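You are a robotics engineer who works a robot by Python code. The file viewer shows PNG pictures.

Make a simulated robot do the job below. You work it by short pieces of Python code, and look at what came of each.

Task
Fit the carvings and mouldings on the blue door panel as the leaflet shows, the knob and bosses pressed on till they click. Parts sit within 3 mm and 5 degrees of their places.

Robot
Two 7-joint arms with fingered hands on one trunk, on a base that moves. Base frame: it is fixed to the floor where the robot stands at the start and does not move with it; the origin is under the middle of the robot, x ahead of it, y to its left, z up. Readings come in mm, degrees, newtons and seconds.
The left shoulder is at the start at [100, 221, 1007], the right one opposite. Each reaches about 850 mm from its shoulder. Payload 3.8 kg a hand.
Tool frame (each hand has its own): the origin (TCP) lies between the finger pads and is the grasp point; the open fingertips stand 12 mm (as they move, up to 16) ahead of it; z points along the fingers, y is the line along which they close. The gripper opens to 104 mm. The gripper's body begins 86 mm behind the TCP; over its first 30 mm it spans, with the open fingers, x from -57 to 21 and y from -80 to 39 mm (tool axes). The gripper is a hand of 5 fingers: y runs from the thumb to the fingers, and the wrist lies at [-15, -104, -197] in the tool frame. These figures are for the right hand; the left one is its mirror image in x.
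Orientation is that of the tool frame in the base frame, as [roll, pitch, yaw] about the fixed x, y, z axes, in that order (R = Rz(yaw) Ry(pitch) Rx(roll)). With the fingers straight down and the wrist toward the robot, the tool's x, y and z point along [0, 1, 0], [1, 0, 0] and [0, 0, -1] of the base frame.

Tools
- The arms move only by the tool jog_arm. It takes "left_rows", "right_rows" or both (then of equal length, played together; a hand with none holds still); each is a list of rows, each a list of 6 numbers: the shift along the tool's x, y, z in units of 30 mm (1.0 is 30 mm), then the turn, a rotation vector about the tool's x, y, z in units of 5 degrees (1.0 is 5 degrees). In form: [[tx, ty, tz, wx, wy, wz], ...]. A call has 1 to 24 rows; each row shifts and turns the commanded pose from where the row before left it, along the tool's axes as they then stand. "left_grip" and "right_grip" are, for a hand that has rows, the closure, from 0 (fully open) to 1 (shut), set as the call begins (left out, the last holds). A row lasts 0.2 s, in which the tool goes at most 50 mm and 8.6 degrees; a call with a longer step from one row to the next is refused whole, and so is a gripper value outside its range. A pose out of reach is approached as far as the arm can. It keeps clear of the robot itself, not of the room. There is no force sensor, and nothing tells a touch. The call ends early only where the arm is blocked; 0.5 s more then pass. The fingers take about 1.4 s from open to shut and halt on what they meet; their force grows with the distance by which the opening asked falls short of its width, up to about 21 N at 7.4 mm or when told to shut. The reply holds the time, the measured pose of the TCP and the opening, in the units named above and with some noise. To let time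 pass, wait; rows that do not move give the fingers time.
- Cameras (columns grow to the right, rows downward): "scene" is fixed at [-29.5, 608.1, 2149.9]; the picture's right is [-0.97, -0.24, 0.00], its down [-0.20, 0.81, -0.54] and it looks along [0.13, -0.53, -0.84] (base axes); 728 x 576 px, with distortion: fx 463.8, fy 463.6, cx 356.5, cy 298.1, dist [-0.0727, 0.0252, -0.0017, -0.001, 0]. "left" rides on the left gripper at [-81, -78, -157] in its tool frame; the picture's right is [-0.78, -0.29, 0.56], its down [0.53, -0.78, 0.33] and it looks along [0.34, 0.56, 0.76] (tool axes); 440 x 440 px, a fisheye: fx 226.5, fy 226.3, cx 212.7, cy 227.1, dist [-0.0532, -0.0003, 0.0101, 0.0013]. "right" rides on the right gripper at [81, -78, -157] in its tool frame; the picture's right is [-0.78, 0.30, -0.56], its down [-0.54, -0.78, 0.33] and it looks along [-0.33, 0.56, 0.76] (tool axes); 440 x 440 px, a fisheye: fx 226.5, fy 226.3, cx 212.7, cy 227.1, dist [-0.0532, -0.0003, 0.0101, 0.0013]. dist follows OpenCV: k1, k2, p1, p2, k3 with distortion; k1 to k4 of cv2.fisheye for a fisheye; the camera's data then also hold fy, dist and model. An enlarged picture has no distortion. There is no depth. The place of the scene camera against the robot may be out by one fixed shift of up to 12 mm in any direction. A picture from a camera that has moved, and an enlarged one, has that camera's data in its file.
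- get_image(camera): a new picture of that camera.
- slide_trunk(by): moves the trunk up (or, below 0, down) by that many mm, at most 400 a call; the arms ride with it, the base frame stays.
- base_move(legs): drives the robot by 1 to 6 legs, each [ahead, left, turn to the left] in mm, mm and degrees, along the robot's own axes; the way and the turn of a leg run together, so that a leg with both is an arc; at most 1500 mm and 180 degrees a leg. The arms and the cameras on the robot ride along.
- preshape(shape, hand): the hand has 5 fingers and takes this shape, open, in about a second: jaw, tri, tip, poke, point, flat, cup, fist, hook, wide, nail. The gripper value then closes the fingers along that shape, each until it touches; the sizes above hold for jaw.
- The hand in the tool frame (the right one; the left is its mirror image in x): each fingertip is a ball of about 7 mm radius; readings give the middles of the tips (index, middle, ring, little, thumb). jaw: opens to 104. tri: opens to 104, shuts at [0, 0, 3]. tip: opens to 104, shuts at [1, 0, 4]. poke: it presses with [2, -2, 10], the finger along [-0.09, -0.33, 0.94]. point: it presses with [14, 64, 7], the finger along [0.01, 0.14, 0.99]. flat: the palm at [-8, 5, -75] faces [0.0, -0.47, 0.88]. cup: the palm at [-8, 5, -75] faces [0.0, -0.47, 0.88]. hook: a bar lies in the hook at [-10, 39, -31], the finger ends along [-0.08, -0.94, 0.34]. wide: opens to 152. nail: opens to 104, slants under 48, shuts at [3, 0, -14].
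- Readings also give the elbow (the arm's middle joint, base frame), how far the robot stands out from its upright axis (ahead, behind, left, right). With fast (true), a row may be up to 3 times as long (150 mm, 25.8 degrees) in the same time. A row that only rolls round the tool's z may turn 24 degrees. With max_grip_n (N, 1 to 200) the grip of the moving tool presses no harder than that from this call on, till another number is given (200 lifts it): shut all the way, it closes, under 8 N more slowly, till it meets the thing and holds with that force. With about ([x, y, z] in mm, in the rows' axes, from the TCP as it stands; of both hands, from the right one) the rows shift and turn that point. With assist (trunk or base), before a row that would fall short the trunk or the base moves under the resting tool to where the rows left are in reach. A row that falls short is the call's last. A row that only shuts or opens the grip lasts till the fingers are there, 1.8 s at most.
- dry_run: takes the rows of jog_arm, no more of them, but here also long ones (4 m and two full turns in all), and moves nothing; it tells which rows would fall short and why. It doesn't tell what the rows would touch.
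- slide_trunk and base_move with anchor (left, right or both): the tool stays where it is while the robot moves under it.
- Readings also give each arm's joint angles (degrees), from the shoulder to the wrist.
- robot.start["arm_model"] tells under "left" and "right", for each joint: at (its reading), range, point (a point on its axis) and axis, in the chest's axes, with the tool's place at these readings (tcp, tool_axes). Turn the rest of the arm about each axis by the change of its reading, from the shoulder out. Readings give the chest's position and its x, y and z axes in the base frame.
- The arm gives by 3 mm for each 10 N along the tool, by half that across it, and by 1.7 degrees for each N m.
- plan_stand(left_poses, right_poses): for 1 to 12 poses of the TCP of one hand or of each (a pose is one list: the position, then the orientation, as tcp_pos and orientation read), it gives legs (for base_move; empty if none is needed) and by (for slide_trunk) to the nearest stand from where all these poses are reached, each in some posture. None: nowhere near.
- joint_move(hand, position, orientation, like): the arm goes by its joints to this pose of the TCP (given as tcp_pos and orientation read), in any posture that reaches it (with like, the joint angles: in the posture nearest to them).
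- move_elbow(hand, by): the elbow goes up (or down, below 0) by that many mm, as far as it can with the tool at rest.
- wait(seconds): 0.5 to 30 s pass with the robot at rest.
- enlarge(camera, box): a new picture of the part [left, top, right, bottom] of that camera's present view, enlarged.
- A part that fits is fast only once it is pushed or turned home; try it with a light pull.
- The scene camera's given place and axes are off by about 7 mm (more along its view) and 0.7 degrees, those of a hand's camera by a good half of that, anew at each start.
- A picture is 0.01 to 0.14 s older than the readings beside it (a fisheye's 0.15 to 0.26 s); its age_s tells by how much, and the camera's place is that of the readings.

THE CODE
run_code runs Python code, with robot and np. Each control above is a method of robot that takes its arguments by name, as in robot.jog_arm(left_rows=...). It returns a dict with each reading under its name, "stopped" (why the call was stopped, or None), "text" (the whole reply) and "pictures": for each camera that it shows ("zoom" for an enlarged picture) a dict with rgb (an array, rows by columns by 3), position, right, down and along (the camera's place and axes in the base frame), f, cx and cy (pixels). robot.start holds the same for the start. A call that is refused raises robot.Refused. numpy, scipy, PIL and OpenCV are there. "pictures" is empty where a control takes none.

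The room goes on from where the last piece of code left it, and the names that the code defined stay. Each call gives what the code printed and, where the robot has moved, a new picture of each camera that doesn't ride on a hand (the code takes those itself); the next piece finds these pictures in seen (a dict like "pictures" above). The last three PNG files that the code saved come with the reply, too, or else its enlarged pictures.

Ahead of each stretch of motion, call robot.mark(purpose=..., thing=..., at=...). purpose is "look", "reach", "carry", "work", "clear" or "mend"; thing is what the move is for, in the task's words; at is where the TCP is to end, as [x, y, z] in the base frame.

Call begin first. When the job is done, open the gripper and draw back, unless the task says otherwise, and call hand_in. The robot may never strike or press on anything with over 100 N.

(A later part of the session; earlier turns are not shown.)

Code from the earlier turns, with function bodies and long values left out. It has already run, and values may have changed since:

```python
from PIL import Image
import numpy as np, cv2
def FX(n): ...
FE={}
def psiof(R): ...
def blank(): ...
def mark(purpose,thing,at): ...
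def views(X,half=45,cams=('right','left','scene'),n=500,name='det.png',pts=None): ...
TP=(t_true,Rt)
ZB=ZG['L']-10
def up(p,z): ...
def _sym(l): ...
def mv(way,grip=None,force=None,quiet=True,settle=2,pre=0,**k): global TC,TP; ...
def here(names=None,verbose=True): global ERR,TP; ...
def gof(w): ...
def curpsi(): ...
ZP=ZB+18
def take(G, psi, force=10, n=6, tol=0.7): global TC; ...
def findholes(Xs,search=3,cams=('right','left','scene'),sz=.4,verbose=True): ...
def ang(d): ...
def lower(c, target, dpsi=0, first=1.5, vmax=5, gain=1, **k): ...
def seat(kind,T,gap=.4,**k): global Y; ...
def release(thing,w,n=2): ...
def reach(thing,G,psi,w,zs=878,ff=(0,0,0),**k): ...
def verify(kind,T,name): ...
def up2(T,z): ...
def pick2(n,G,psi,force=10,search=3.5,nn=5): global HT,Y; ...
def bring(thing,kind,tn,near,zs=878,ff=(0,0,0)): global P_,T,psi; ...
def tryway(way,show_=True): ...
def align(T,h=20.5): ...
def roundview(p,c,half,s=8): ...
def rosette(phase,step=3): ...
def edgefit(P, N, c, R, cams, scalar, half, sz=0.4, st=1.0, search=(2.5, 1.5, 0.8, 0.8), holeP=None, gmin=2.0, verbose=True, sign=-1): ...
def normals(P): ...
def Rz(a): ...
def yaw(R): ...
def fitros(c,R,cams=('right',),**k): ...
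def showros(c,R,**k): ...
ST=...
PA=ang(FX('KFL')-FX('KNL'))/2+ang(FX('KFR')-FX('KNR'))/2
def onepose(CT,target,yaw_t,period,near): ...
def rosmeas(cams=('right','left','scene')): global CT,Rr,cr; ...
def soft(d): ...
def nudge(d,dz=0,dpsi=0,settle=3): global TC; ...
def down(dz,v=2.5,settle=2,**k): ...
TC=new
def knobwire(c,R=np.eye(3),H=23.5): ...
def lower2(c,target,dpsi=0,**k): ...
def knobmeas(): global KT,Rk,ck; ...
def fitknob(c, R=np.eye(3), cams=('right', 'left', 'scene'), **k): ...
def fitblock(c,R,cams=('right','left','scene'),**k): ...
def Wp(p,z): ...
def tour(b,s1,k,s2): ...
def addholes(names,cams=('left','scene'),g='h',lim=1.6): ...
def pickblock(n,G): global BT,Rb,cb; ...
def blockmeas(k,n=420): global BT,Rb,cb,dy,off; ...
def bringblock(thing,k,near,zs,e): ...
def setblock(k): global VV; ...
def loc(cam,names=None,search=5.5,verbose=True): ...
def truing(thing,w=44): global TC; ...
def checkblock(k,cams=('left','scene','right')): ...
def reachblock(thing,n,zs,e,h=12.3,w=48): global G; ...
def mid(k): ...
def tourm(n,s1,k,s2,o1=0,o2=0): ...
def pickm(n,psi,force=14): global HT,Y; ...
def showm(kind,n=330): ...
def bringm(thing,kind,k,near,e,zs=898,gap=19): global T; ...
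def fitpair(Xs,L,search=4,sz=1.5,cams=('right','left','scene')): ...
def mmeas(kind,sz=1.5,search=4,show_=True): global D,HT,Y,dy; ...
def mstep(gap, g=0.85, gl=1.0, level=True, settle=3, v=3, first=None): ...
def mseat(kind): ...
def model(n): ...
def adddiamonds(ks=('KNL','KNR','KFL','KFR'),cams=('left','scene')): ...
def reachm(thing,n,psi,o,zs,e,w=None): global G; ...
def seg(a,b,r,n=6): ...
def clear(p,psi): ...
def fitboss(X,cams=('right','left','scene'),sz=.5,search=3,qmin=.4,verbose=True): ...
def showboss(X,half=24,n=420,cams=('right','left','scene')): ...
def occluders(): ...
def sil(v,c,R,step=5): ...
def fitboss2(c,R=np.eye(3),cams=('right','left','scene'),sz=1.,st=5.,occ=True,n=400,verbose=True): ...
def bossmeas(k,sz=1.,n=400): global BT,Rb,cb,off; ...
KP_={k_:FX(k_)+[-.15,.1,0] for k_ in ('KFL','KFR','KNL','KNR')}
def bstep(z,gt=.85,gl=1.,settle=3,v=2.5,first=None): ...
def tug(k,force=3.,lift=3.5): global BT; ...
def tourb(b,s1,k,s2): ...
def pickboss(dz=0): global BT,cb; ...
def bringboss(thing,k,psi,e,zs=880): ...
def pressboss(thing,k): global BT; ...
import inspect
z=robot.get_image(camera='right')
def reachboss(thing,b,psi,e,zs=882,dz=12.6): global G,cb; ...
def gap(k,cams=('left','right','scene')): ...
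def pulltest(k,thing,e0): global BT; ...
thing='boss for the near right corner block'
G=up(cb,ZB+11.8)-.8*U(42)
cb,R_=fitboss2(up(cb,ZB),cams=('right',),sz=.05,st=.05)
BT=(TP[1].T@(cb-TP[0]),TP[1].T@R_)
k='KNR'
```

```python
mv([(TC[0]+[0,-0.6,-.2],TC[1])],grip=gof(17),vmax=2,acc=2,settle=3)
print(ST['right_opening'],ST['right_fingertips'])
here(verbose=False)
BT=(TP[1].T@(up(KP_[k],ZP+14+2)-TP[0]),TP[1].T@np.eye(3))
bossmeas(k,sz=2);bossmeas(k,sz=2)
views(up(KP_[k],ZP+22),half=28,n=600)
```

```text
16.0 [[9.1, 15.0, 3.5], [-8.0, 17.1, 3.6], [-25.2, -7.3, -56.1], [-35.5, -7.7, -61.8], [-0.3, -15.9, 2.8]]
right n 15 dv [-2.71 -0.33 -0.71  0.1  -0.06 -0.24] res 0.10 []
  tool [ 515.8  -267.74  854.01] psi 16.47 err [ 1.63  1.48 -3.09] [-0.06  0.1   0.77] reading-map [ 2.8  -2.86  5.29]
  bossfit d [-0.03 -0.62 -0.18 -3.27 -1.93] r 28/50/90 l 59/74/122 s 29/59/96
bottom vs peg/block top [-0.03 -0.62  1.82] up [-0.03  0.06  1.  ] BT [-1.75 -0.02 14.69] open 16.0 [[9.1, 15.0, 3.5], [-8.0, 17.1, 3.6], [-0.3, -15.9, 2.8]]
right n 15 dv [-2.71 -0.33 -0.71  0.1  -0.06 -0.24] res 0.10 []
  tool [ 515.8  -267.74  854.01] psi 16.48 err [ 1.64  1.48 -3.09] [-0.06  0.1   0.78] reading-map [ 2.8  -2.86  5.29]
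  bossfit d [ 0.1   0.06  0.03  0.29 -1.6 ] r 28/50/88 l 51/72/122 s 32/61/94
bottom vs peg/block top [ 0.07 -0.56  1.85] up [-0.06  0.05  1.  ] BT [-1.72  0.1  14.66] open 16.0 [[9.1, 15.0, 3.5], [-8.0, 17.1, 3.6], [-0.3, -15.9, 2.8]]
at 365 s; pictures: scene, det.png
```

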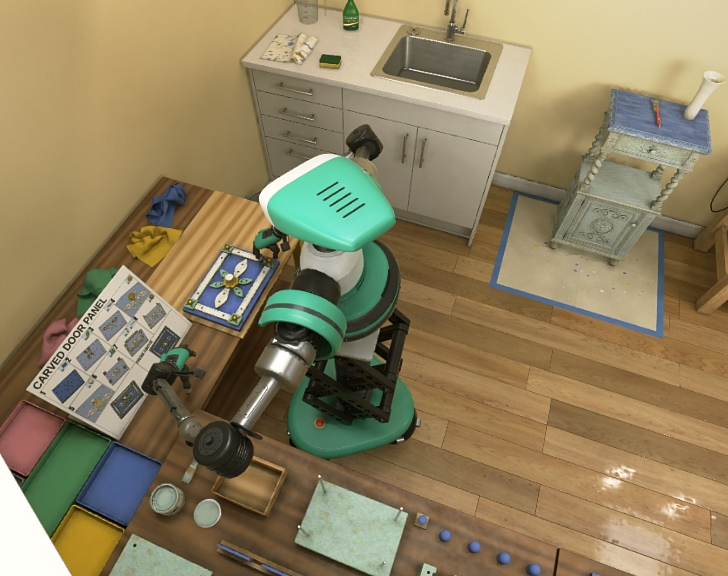

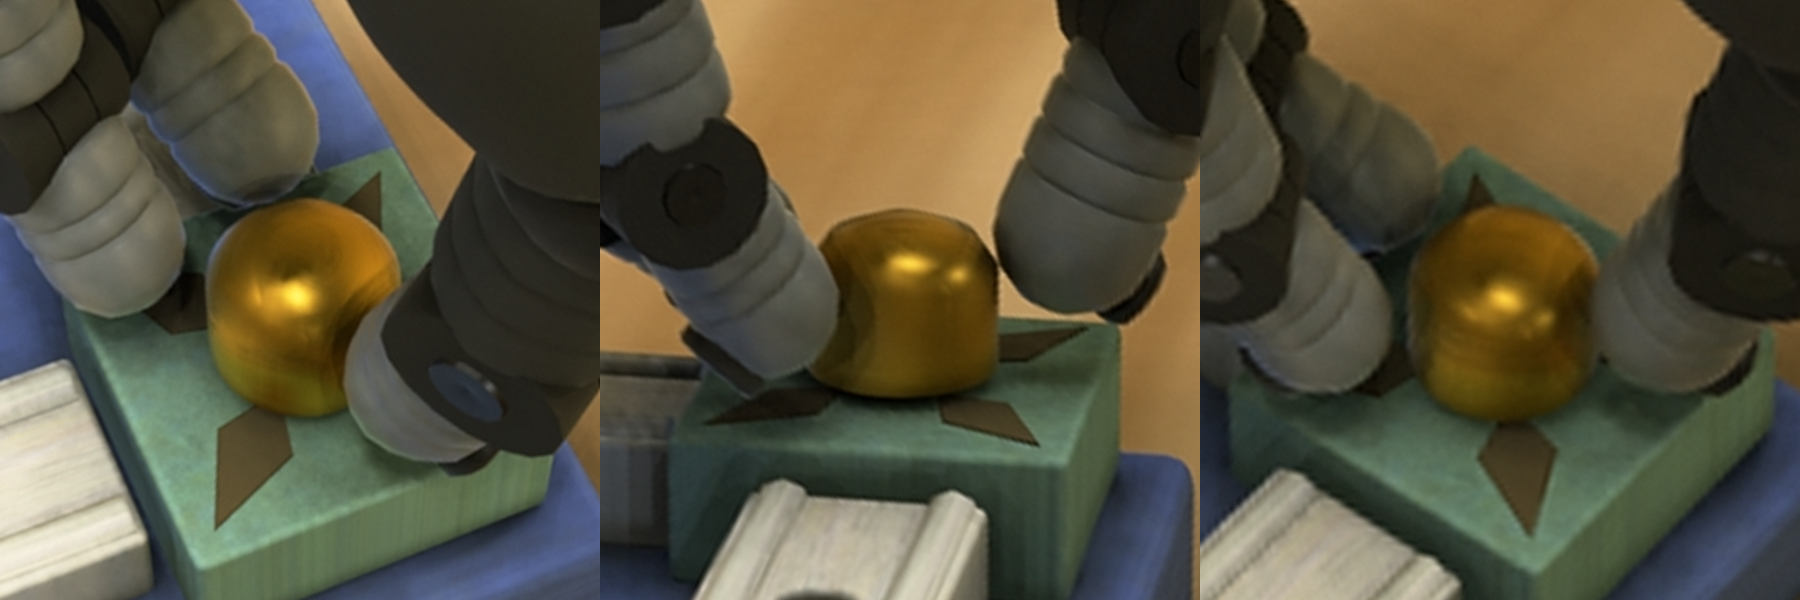

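```python
e0=ERR[0][2]
mv([(TC[0]-[0,.3,7.7],TC[1])],grip=1.0,force=15,pre=2,vmax=3,acc=2,settle=2)
print(ST['right_opening'],ST['right_fingertips'])
here(verbose=False)
BT=(TP[1].T@(up(KP_[k],ZP+14+.6)-TP[0]),TP[1].T@np.eye(3))
bossmeas(k,sz=2);bossmeas(k,sz=2);print('press N',(ERR[0][2]-e0)/.3)
gap(k)
views(up(KP_[k],ZP+22),half=28,n=600)
```

```text
7.1 [[8.9, 8.4, 3.7], [-9.7, 11.2, 3.3], [-25.5, -5.3, -59.4], [-37.5, -7.4, -65.6], [-0.6, -11.4, 2.9]]
right n 15 dv [-3.72 -1.51 -1.96  0.16 -0.08 -0.24] res 0.13 []
  tool [ 515.43 -267.09  853.48] psi 16.60 err [1.26 2.43 4.08] [ 0.01 -0.36  0.9 ] reading-map [ 2.87 -1.21  5.52]
  bossfit d [ 0.24  0.49  0.06  1.15 -0.84] r 16/19/94 l 40/43/124 s 19/29/96
bottom vs peg/block top [0.24 0.49 0.66] up [-0.01 -0.02  1.  ] BT [-1.48  0.61 15.32] open 7.1 [[8.9, 8.4, 3.7], [-9.7, 11.2, 3.3], [-0.6, -11.4, 2.9]]
right n 15 dv [-3.72 -1.51 -1.96  0.16 -0.08 -0.24] res 0.13 []
  tool [ 515.43 -267.08  853.48] psi 16.60 err [1.26 2.43 4.08] [ 0.01 -0.36  0.89] reading-map [ 2.87 -1.22  5.52]
  bossfit d [-0.   -0.11 -0.08 -0.17 -0.19] r 15/20/94 l 44/45/123 s 17/29/96
bottom vs peg/block top [0.23 0.38 0.59] up [-0.02 -0.02  1.  ] BT [-1.58  0.57 15.4 ] open 7.1 [[8.9, 8.4, 3.7], [-9.7, 11.2, 3.3], [-0.6, -11.4, 2.9]]
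press N 23.899397437131334
KNR block [-0.24  0.21 -0.43] boss [0.16 0.37 0.64] diff [0.25 0.26 1.07]
at 368 s; pictures: scene, det.png
```

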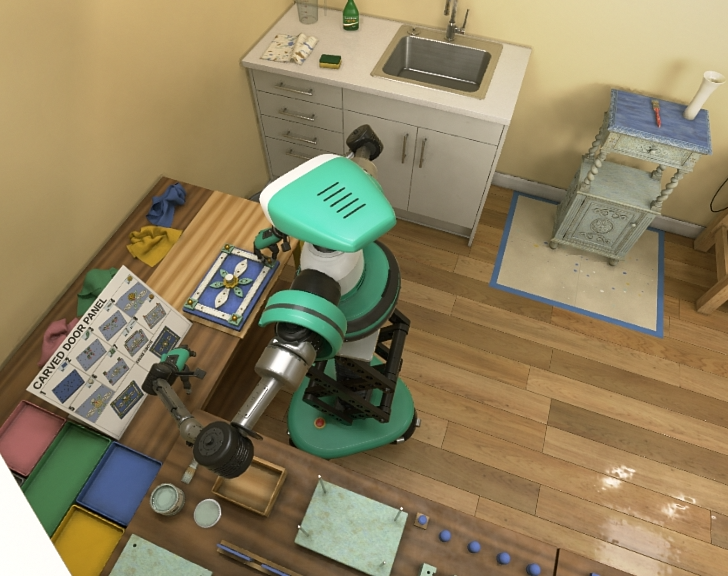

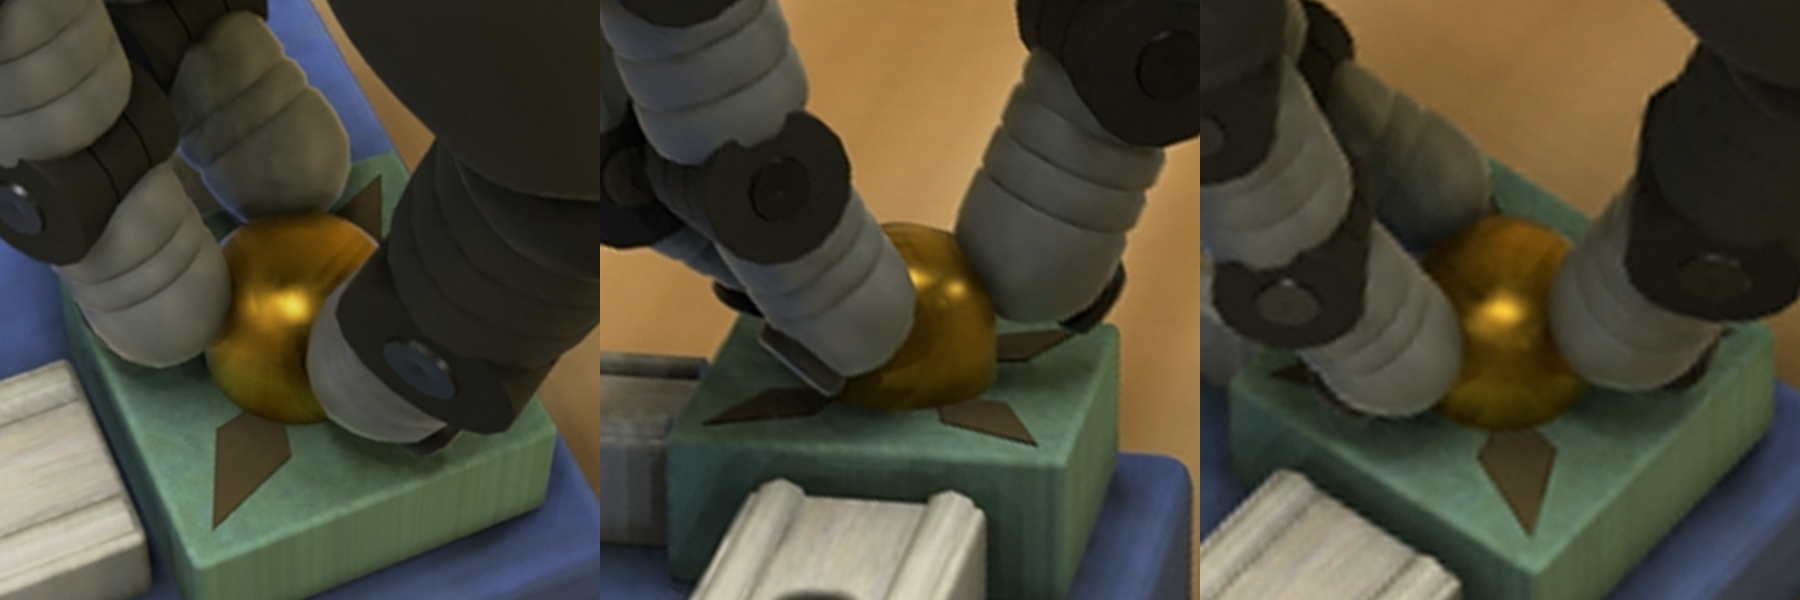

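```python
pulltest(k,thing,e0-.4)
views(up(KP_[k],ZP+22),half=28,n=600)
```

```text
open 9.6 tips [[9.3, 12.6, 3.9], [-9.1, 13.2, 4.4], [-0.2, -13.3, 2.9]] tcp [516.4, -272.0, 854.9]
TCP above block 13.91052520031758 err [ 0.51  0.76 -1.98]
right n 15 dv [-2.29 -2.39 -2.37  0.2  -0.12 -0.32] res 0.09 []
  tool [ 514.68 -268.76  851.41] psi 16.43 err [ 0.51  0.76 -1.98] [-0.08  0.1   0.73] reading-map [ 1.72 -3.24  3.49]
  bossfit d [ 0.09  0.17 -0.11  1.2  -0.65] r 30/42/94 l 56/61/123 s 21/49/96
bottom vs peg/block top [0.09 0.17 0.49] up [-0.01 -0.02  1.  ] BT [-0.36  1.69 13.41] open 9.6 [[9.3, 12.6, 3.9], [-9.1, 13.2, 4.4], [-0.2, -13.3, 2.9]]
right n 15 dv [-2.42 -2.02 -3.19  0.13 -0.09 -0.18] res 0.06 []
  tool [ 514.84 -268.78  852.69] psi 16.42 err [ 0.67  0.73 -3.11] [-0.1   0.14  0.72] reading-map [ 2.86 -2.52  4.61]
  bossfit d [ 0.01  0.46  1.83  1.48 -1.04] r 31/41/94 l 60/67/124 s 29/46/98
bottom vs peg/block top [0.14 0.43 0.7 ] up [-0.02 -0.02  1.  ] BT [-0.06  1.67 14.48] open 9.4 [[9.3, 12.6, 3.9], [-9.1, 13.2, 4.4], [-0.2, -13.3, 2.9]]
tool rose 1.2736772162043053 boss rose 0.20849224358221363
at 371 s; pictures: scene, det.png
```

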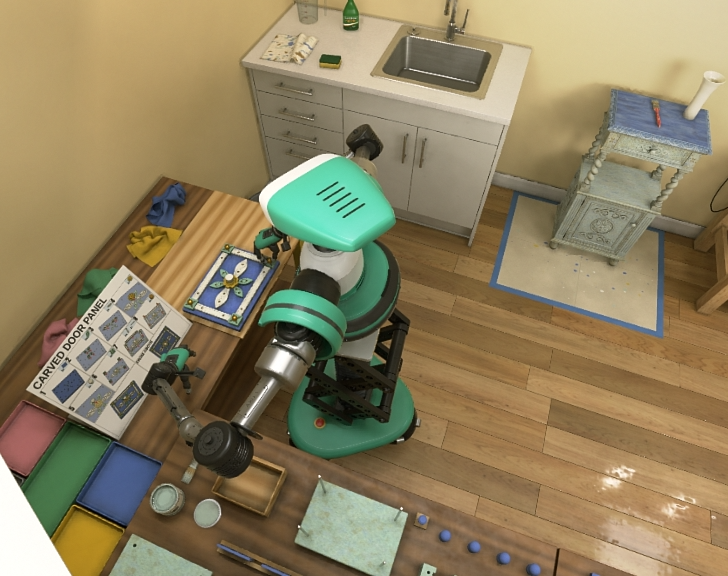

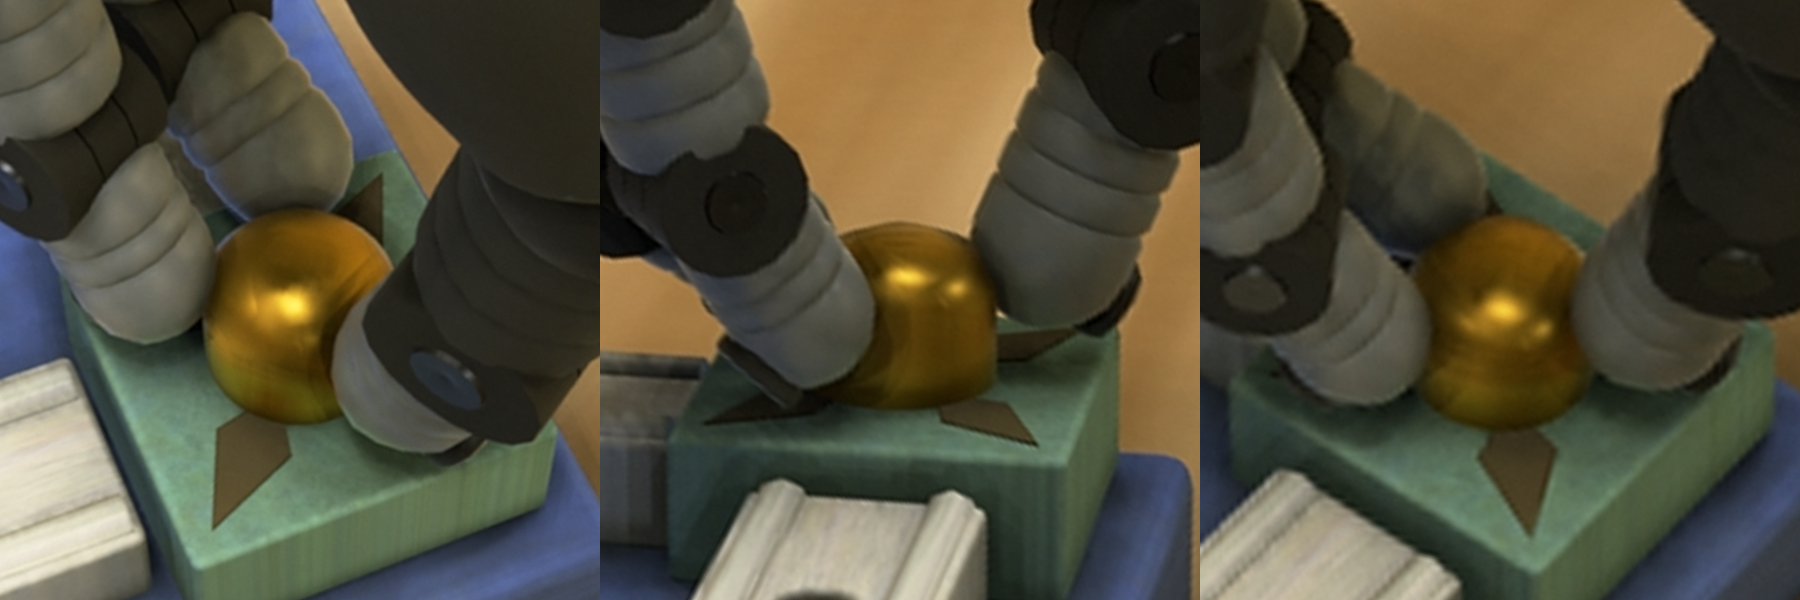

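```python
PE=np.array([520,-370,980.])
way=[(up(TC[0],900),curpsi()),(PE,curpsi())]
tryway(way,True)
mark('clear','blue door panel',PE)
mv(way,grip=0.0,force=200,pre=1,blend=25,settle=3,quiet=False)
here();loc('left');loc('scene')
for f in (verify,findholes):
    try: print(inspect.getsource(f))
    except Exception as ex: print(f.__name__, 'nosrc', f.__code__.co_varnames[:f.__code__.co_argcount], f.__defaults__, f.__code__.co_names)
z=robot.enlarge(camera='scene',box=[175,235,295,340])
Image.fromarray(z['pictures']['zoom']['rgb']).save('a.png')
z=robot.enlarge(camera='scene',box=[20,260,200,445])
Image.fromarray(z['pictures']['zoom']['rgb']).save('b.png')
z=robot.get_image(camera='right')
Image.fromarray(z['pictures']['right']['rgb']).resize((880,880)).save('c.png')
```

```text
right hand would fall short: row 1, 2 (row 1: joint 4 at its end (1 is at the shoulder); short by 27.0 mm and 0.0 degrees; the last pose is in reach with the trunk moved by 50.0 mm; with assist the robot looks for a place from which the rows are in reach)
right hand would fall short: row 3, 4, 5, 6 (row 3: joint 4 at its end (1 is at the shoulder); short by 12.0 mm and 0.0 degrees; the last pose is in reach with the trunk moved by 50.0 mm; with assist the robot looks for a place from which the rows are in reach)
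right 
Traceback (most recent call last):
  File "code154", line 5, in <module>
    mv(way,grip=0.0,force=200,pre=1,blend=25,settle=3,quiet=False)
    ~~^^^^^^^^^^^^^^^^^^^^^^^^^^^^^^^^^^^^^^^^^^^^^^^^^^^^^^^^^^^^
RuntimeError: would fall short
at 371 s; pictures: scene
```

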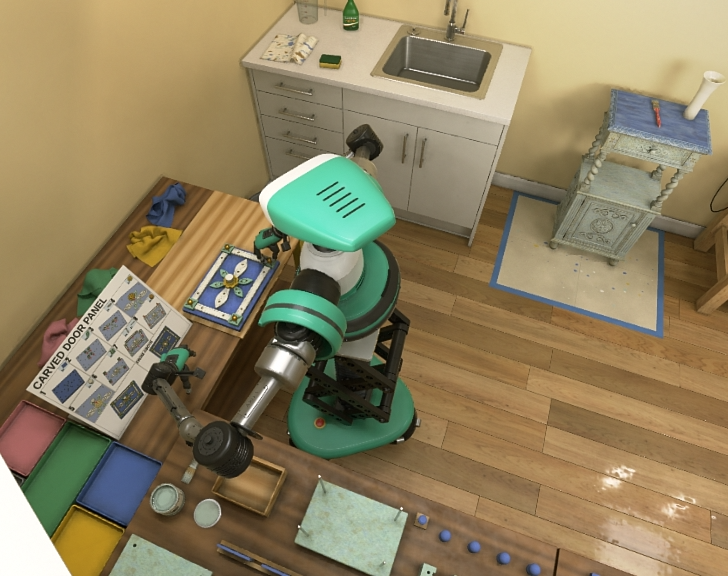

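```python
for PE in (np.array([580,-420,940.]),np.array([600,-430,930.]),np.array([620,-420,950.])):
    way=[(up(TC[0],878),curpsi()),(PE,curpsi())]
    print(PE);tryway(way,True)
print(ST['right_opening'],TC[0])
```

```text
[ 580. -420.  940.]
right hand would fall short: row 1 (row 1: joint 4 at its end (1 is at the shoulder); short by 5.0 mm and 0.0 degrees; another posture of the arm reaches the last pose; with assist the robot looks for a place from which the rows are in reach)
[ 600. -430.  930.]
right hand would fall short: row 1 (row 1: joint 4 at its end (1 is at the shoulder); short by 5.0 mm and 0.0 degrees; another posture of the arm reaches the last pose; with assist the robot looks for a place from which the rows are in reach)
[ 620. -420.  950.]
right hand would fall short: row 1 (row 1: joint 4 at its end (1 is at the shoulder); short by 5.0 mm and 0.0 degrees; another posture of the arm reaches the last pose; with assist the robot looks for a place from which the rows are in reach)
9.4 [ 514.16 -269.51  855.79]
at 371 s; pictures: scene
```

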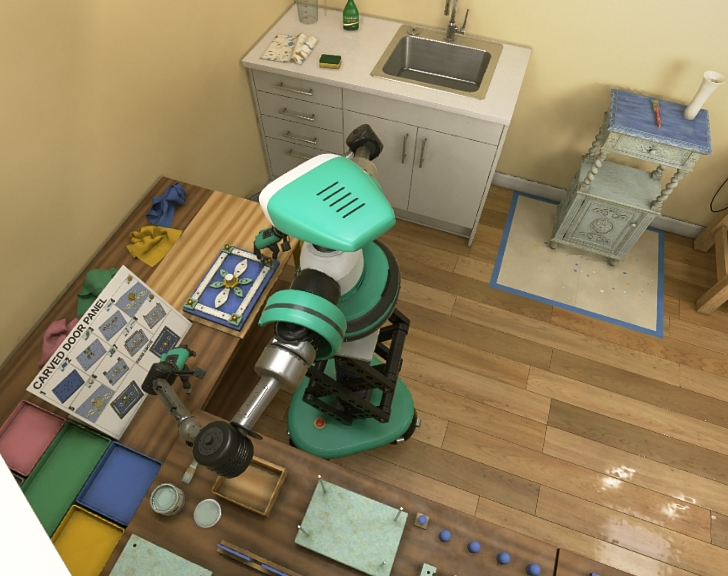

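```python
PE=np.array([600,-430,940.])
way=[(TC[0]+[8,0,17],curpsi()),(TC[0]+[35,-25,36],curpsi()),(PE,curpsi())]
tryway(way,True)
mark('clear','blue door panel',PE)
mv(way,grip=0.0,force=200,pre=2,blend=10,settle=3,quiet=False)
here();loc('left');loc('scene')
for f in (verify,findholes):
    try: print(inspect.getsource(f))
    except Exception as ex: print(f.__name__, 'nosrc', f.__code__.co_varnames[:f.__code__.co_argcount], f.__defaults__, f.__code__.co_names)
z=robot.enlarge(camera='scene',box=[175,235,295,340])
Image.fromarray(z['pictures']['zoom']['rgb']).save('a.png')
z=robot.enlarge(camera='scene',box=[20,260,200,445])
Image.fromarray(z['pictures']['zoom']['rgb']).save('b.png')
z=robot.get_image(camera='right')
Image.fromarray(z['pictures']['right']['rgb']).resize((880,880)).save('c.png')
```

```text
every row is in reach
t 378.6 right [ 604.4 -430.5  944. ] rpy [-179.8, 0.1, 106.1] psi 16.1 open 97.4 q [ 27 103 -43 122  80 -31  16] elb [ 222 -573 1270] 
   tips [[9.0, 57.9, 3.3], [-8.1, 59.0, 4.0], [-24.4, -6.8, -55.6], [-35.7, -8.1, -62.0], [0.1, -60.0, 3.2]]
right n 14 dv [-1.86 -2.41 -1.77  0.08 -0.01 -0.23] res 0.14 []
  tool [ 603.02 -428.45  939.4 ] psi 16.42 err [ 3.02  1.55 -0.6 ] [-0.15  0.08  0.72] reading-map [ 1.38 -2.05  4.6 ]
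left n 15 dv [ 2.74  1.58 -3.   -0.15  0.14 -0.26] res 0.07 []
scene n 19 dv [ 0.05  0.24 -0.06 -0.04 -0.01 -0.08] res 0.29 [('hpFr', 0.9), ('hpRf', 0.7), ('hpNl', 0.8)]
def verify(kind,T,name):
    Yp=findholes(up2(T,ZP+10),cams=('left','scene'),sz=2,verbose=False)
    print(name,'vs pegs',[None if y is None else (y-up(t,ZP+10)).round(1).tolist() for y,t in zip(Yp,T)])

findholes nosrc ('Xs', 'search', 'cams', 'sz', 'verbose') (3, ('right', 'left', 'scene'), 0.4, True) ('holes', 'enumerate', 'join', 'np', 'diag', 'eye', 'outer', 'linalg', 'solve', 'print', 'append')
at 391 s; pictures: scene, a.png, b.png, c.png
```

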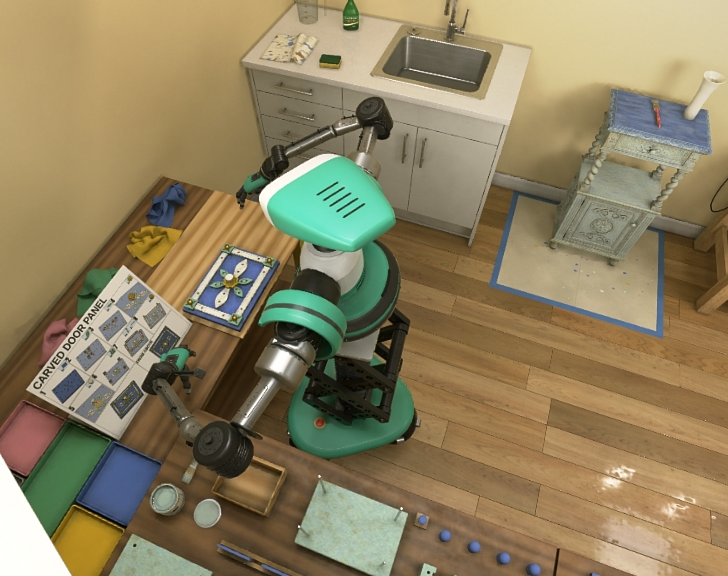

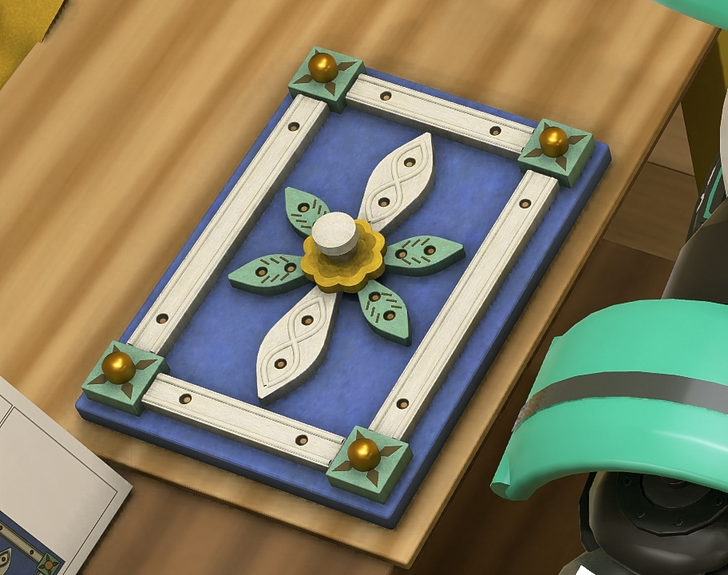

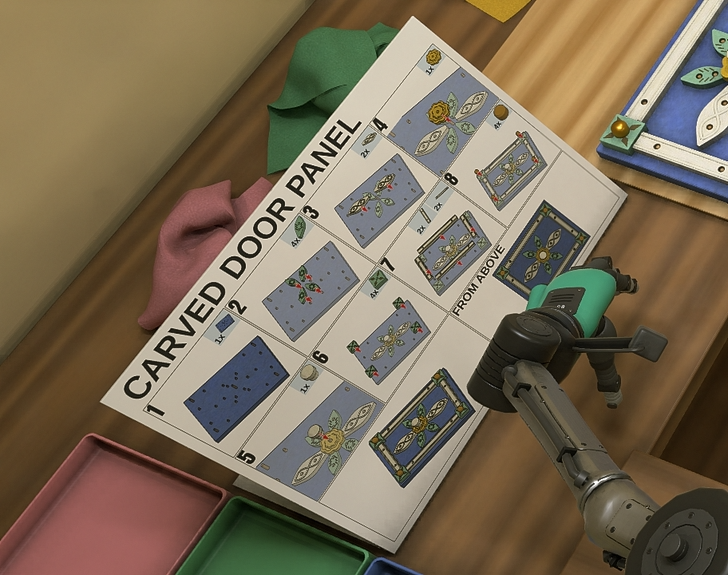

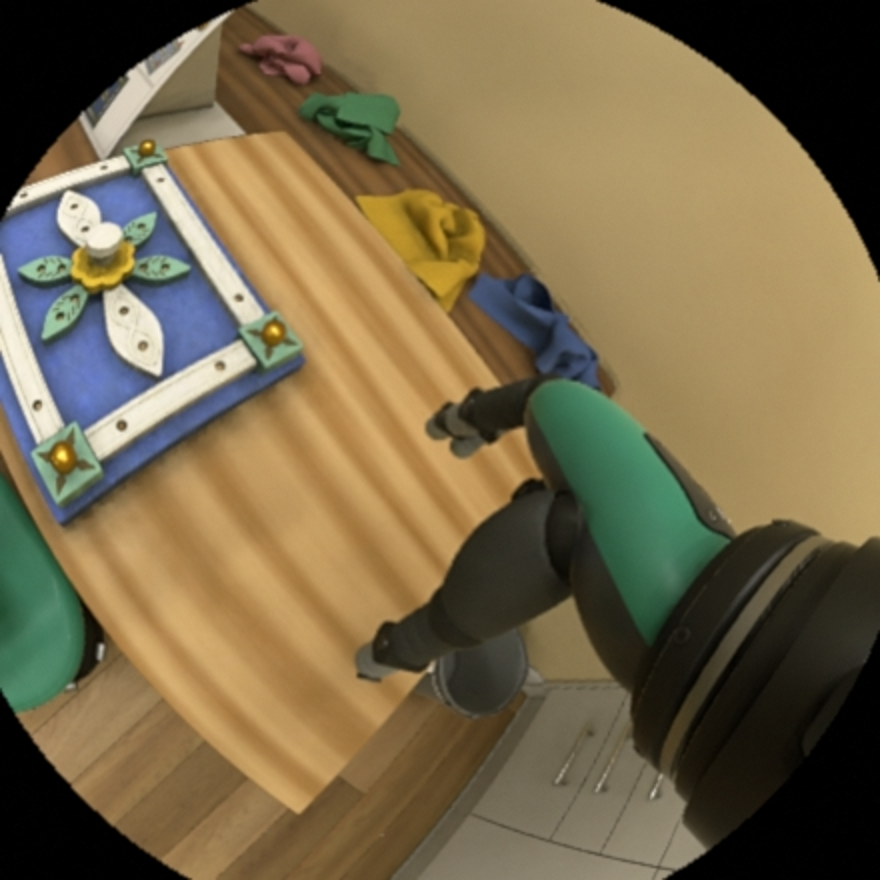

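```python
for kk in ('KFL','KFR','KNL','KNR'):
    for cams in (('left','scene','right'),('scene',),('left',)):
        try:
            c_,R_=fitblock(up(FX(kk),ZP+14),Rz(PA),cams,sz=1 if len(cams)>1 else .1,st=.3,verbose=False);print(kk,cams,'block',c_-up(FX(kk),ZP+14),'yaw %.1f'%(yaw(R_)-PA))
        except Exception as ex: print(kk,cams,ex)
    try: gap(kk)
    except Exception as ex: print(ex)
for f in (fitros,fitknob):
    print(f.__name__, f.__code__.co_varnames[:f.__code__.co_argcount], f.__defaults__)
print([n for n in FE])
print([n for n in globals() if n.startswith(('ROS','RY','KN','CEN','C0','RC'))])
```

```text
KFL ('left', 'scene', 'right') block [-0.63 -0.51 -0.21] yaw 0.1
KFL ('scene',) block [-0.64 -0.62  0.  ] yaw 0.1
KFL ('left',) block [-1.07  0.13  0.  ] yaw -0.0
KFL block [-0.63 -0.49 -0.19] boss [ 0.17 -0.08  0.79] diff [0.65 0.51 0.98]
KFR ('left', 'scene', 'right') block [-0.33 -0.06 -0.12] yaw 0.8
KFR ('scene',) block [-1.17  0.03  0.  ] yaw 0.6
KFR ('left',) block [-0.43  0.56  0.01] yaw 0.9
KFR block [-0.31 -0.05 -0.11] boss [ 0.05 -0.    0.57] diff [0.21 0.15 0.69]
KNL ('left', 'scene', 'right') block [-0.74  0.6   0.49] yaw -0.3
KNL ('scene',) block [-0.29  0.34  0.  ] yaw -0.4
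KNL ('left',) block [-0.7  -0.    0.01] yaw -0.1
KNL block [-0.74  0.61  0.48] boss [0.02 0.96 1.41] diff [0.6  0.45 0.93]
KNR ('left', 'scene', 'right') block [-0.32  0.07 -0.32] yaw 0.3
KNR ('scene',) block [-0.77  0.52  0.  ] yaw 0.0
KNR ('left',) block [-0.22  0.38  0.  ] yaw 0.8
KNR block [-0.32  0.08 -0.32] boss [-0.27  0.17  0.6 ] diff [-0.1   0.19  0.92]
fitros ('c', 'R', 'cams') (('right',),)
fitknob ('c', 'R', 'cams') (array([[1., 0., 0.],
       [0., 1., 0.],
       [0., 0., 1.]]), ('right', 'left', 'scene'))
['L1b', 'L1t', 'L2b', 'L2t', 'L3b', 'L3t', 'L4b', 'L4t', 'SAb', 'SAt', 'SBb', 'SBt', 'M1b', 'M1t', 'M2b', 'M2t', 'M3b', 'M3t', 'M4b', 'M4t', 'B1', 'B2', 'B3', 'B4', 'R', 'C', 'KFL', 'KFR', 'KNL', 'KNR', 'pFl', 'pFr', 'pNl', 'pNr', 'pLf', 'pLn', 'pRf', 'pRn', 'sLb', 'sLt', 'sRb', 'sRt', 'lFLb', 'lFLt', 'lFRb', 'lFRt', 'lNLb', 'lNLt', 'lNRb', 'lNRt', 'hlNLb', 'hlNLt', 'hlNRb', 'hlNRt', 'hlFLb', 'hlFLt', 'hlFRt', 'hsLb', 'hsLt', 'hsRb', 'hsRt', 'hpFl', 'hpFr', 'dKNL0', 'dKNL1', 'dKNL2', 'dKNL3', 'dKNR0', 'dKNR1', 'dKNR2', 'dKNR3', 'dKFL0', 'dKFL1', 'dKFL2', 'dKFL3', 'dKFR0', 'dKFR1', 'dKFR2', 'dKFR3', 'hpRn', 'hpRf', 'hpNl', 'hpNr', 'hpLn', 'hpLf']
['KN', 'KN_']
at 415 s; pictures: det.png
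```

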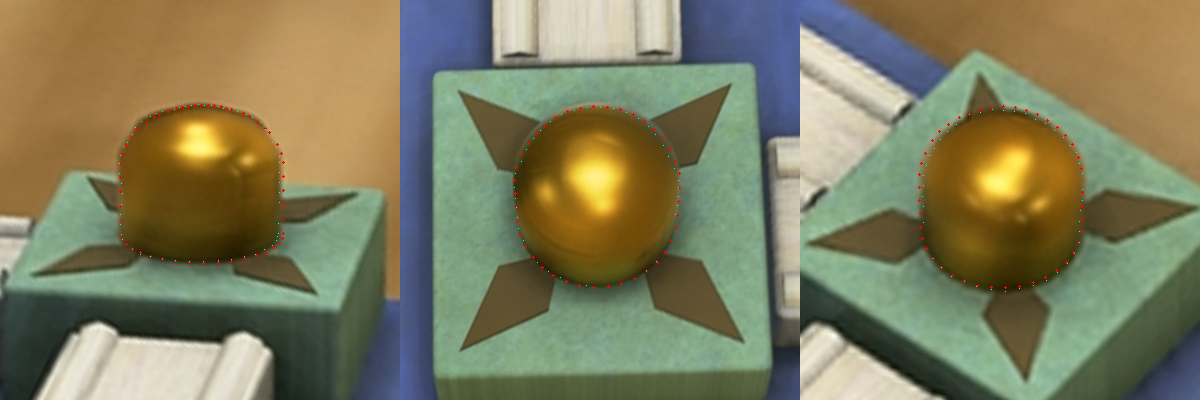

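```python
for nm,T in (('far',['pFl','pFr']),('near',['pNl','pNr']),('left',['pLf','pLn']),('right',['pRf','pRn']),('scrollL',['sLb','sLt']),('scrollR',['sRb','sRt']),('lFL',['lFLb','lFLt']),('lFR',['lFRb','lFRt']),('lNL',['lNLb','lNLt']),('lNR',['lNRb','lNRt'])):
    try:
        X=np.array([FX(n) for n in T]);Y=findholes(np.array([up(x,ZP+10) for x in X]),cams=('right','left','scene'),sz=2,verbose=False)
        print(nm,[None if y is None else (y-up(x,ZP+10)).round(1).tolist() for y,x in zip(Y,X)])
    except Exception as ex: print(nm,'err',ex)
try:
    c_,R_=fitknob(up(FX('C'),ZP+14),cams=('right','left','scene'));print('knob',c_-up(FX('C'),ZP))
except Exception as ex: print('knob err',ex)
a=robot.enlarge(camera='scene',box=[175,235,295,340]);b=robot.enlarge(camera='scene',box=[175,235,295,340])
A=a['pictures']['zoom']['rgb'].astype(float);B=b['pictures']['zoom']['rgb'].astype(float)
from scipy.ndimage import gaussian_filter as gf
D=np.abs(gf(A.mean(2),1.5)-gf(B.mean(2),1.5));print(a.get('t'),b.get('t'),D.max(),D.mean())
views(up(FX('C'),ZP+20),half=75,n=660)
```

```text
far [[0.0, -0.6, 0.0], [-0.7, -0.4, -0.1]]
near [[0.1, 1.4, 0.6], [-1.0, 0.9, -0.0]]
left [[0.4, 0.7, 0.0], [0.5, 1.0, 0.3]]
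right [[-0.4, 0.1, 0.1], [-0.4, -0.1, 0.1]]
scrollL [[0.1, 0.8, -0.0], [-0.5, 0.8, 0.1]]
scrollR [[-0.7, -0.2, 0.0], [-0.8, -0.3, -0.1]]
lFL [[-0.4, 0.3, -0.0], [-0.5, 0.5, 0.1]]
lFR [[-0.6, 0.1, -0.0], [-0.4, 0.4, -0.0]]
lNL [[-0.3, 0.8, 0.1], [-0.1, 0.7, 0.1]]
lNR [[-0.0, 1.0, -0.1], [0.0, 0.9, 0.1]]
  edgefit d [ 1.27  2.35 -0.21 -0.25 -0.02 -0.01] r 1/72 l 3/72 s 1/72
knob [ 1.27  2.35 13.79]
None None 1.394925333448569 0.18724635770562903
at 439 s; pictures: det.png
```

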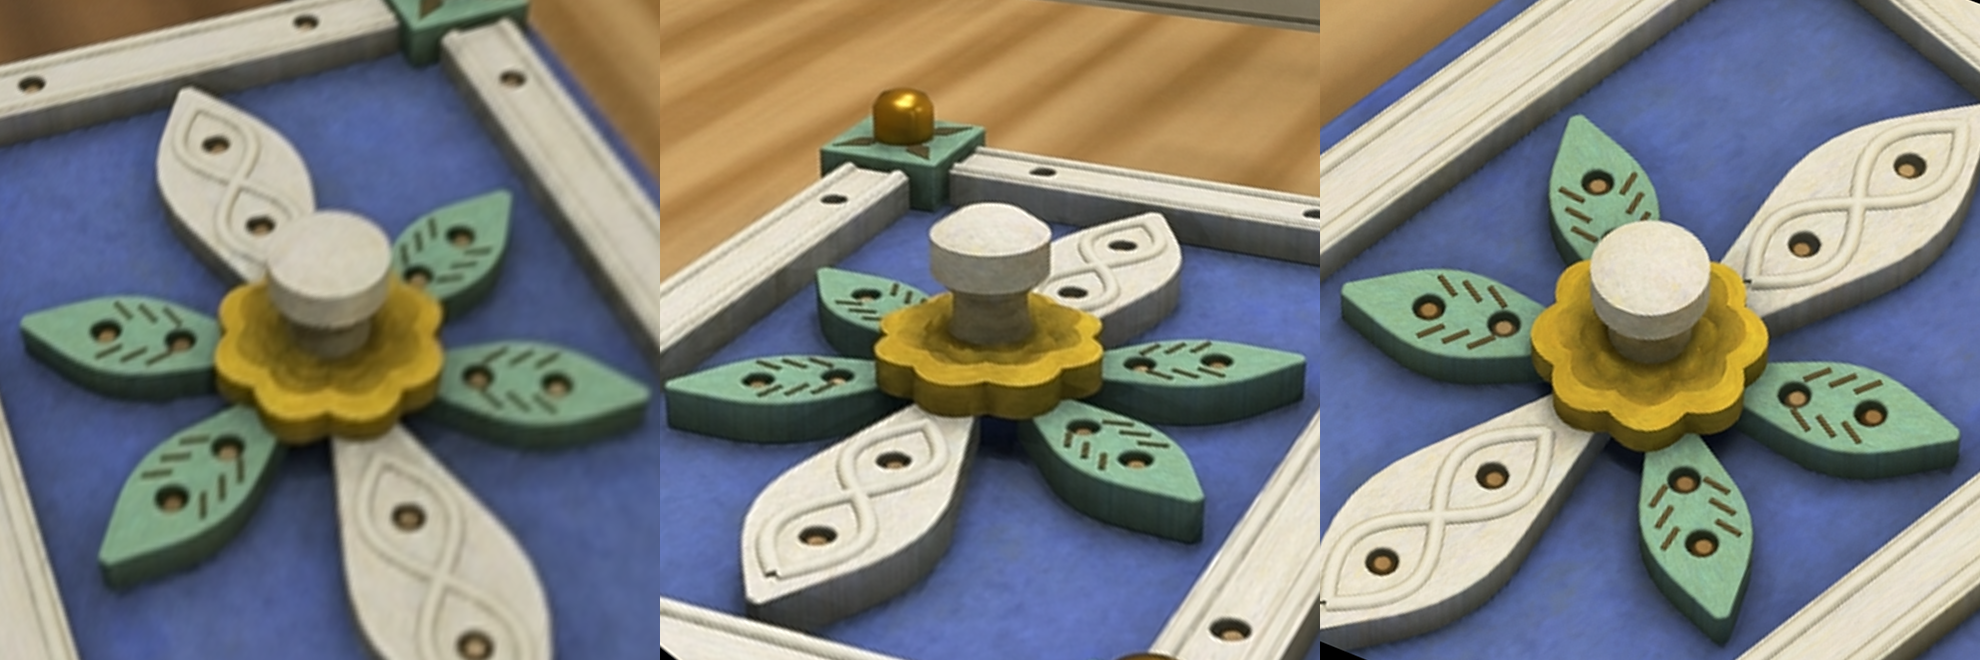

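```python
for z in (18,20,22):
    c_,R_=fitknob(up(FX('C'),ZP+z),cams=('right','left','scene'));print(z,'knob',c_-up(FX('C'),ZP))
for z in (20,):
    try:
        c_,R_=fitros(up(FX('C'),ZP+z),Rz(PA),cams=('right','left','scene'));print(z,'rosette',c_-up(FX('C'),ZP),yaw(R_)-PA)
    except Exception as ex: print(ex)
print(ST['left_tcp_pos'],ST['left_opening'],ST['right_tcp_pos'],ST['right_opening'])
```

```text
edgefit d [ 0.46 -0.71  0.1  -0.61 -0.17  0.  ] r 4/72 l 8/72 s 1/72
18 knob [ 0.46 -0.71 18.1 ]
  edgefit d [ 1.86 -3.76  0.37  0.57  0.06 -5.65] r 5/72 l 14/72 s 13/72
20 knob [ 1.86 -3.76 20.37]
  edgefit d [ 1.53 -1.6  -0.15 -0.22 -0.24  0.13] r 0/72 l 13/72 s 0/72
22 knob [ 1.53 -1.6  21.85]
  edgefit d [-0.06  0.15 -1.51 -0.15 -0.14  0.32] r 104/136 l 117/136 s 94/136
20 rosette [-0.06  0.15 18.49] 0.3185559134143059
[589.6, 198.9, 879.8] 103.7 [604.4, -430.5, 944.0] 97.4
at 446 s; pictures: 7829_zoom.png, 7831_zoom.png, 7833_zoom.png
```

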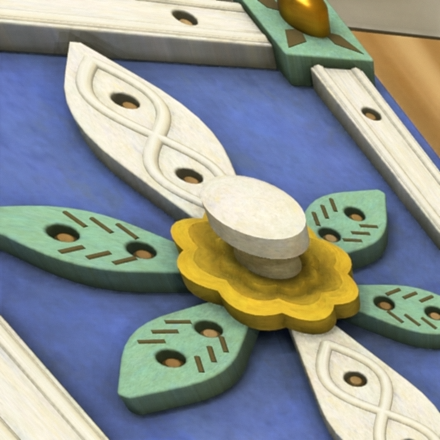

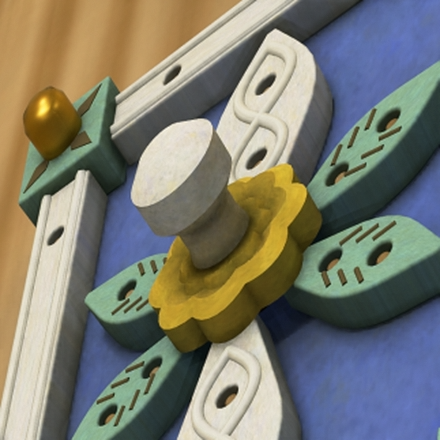

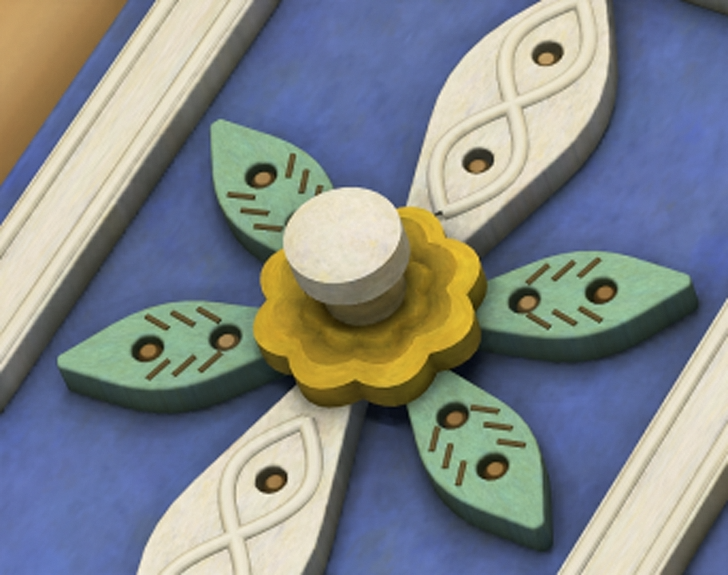

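```python
for z in (40,42.5,45):
    c_,R_=fitknob(up(FX('C'),ZP+z),cams=('right','left','scene'));print(z,'knob',c_-up(FX('C'),ZP),R_[:,2])
blank()
```

```text
edgefit d [ 1.5  -1.92  0.01  0.14 -0.12 -1.03] r 8/72 l 0/72 s 72/72
40 knob [ 1.5  -1.92 40.01] [-0. -0.  1.]
  edgefit d [-0.2   0.24  1.19 -0.21 -0.16 -1.35] r 58/72 l 56/72 s 72/72
42.5 knob [-0.2   0.24 43.69] [-0.  0.  1.]
  edgefit d [-0.25  0.29 -1.19 -0.27 -0.18 -1.18] r 56/72 l 56/72 s 72/72
45 knob [-0.25  0.29 43.81] [-0.  0.  1.]
at 452 s; pictures: x.png
```

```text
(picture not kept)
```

Request:
hand_in()

```text
Handed in.
```

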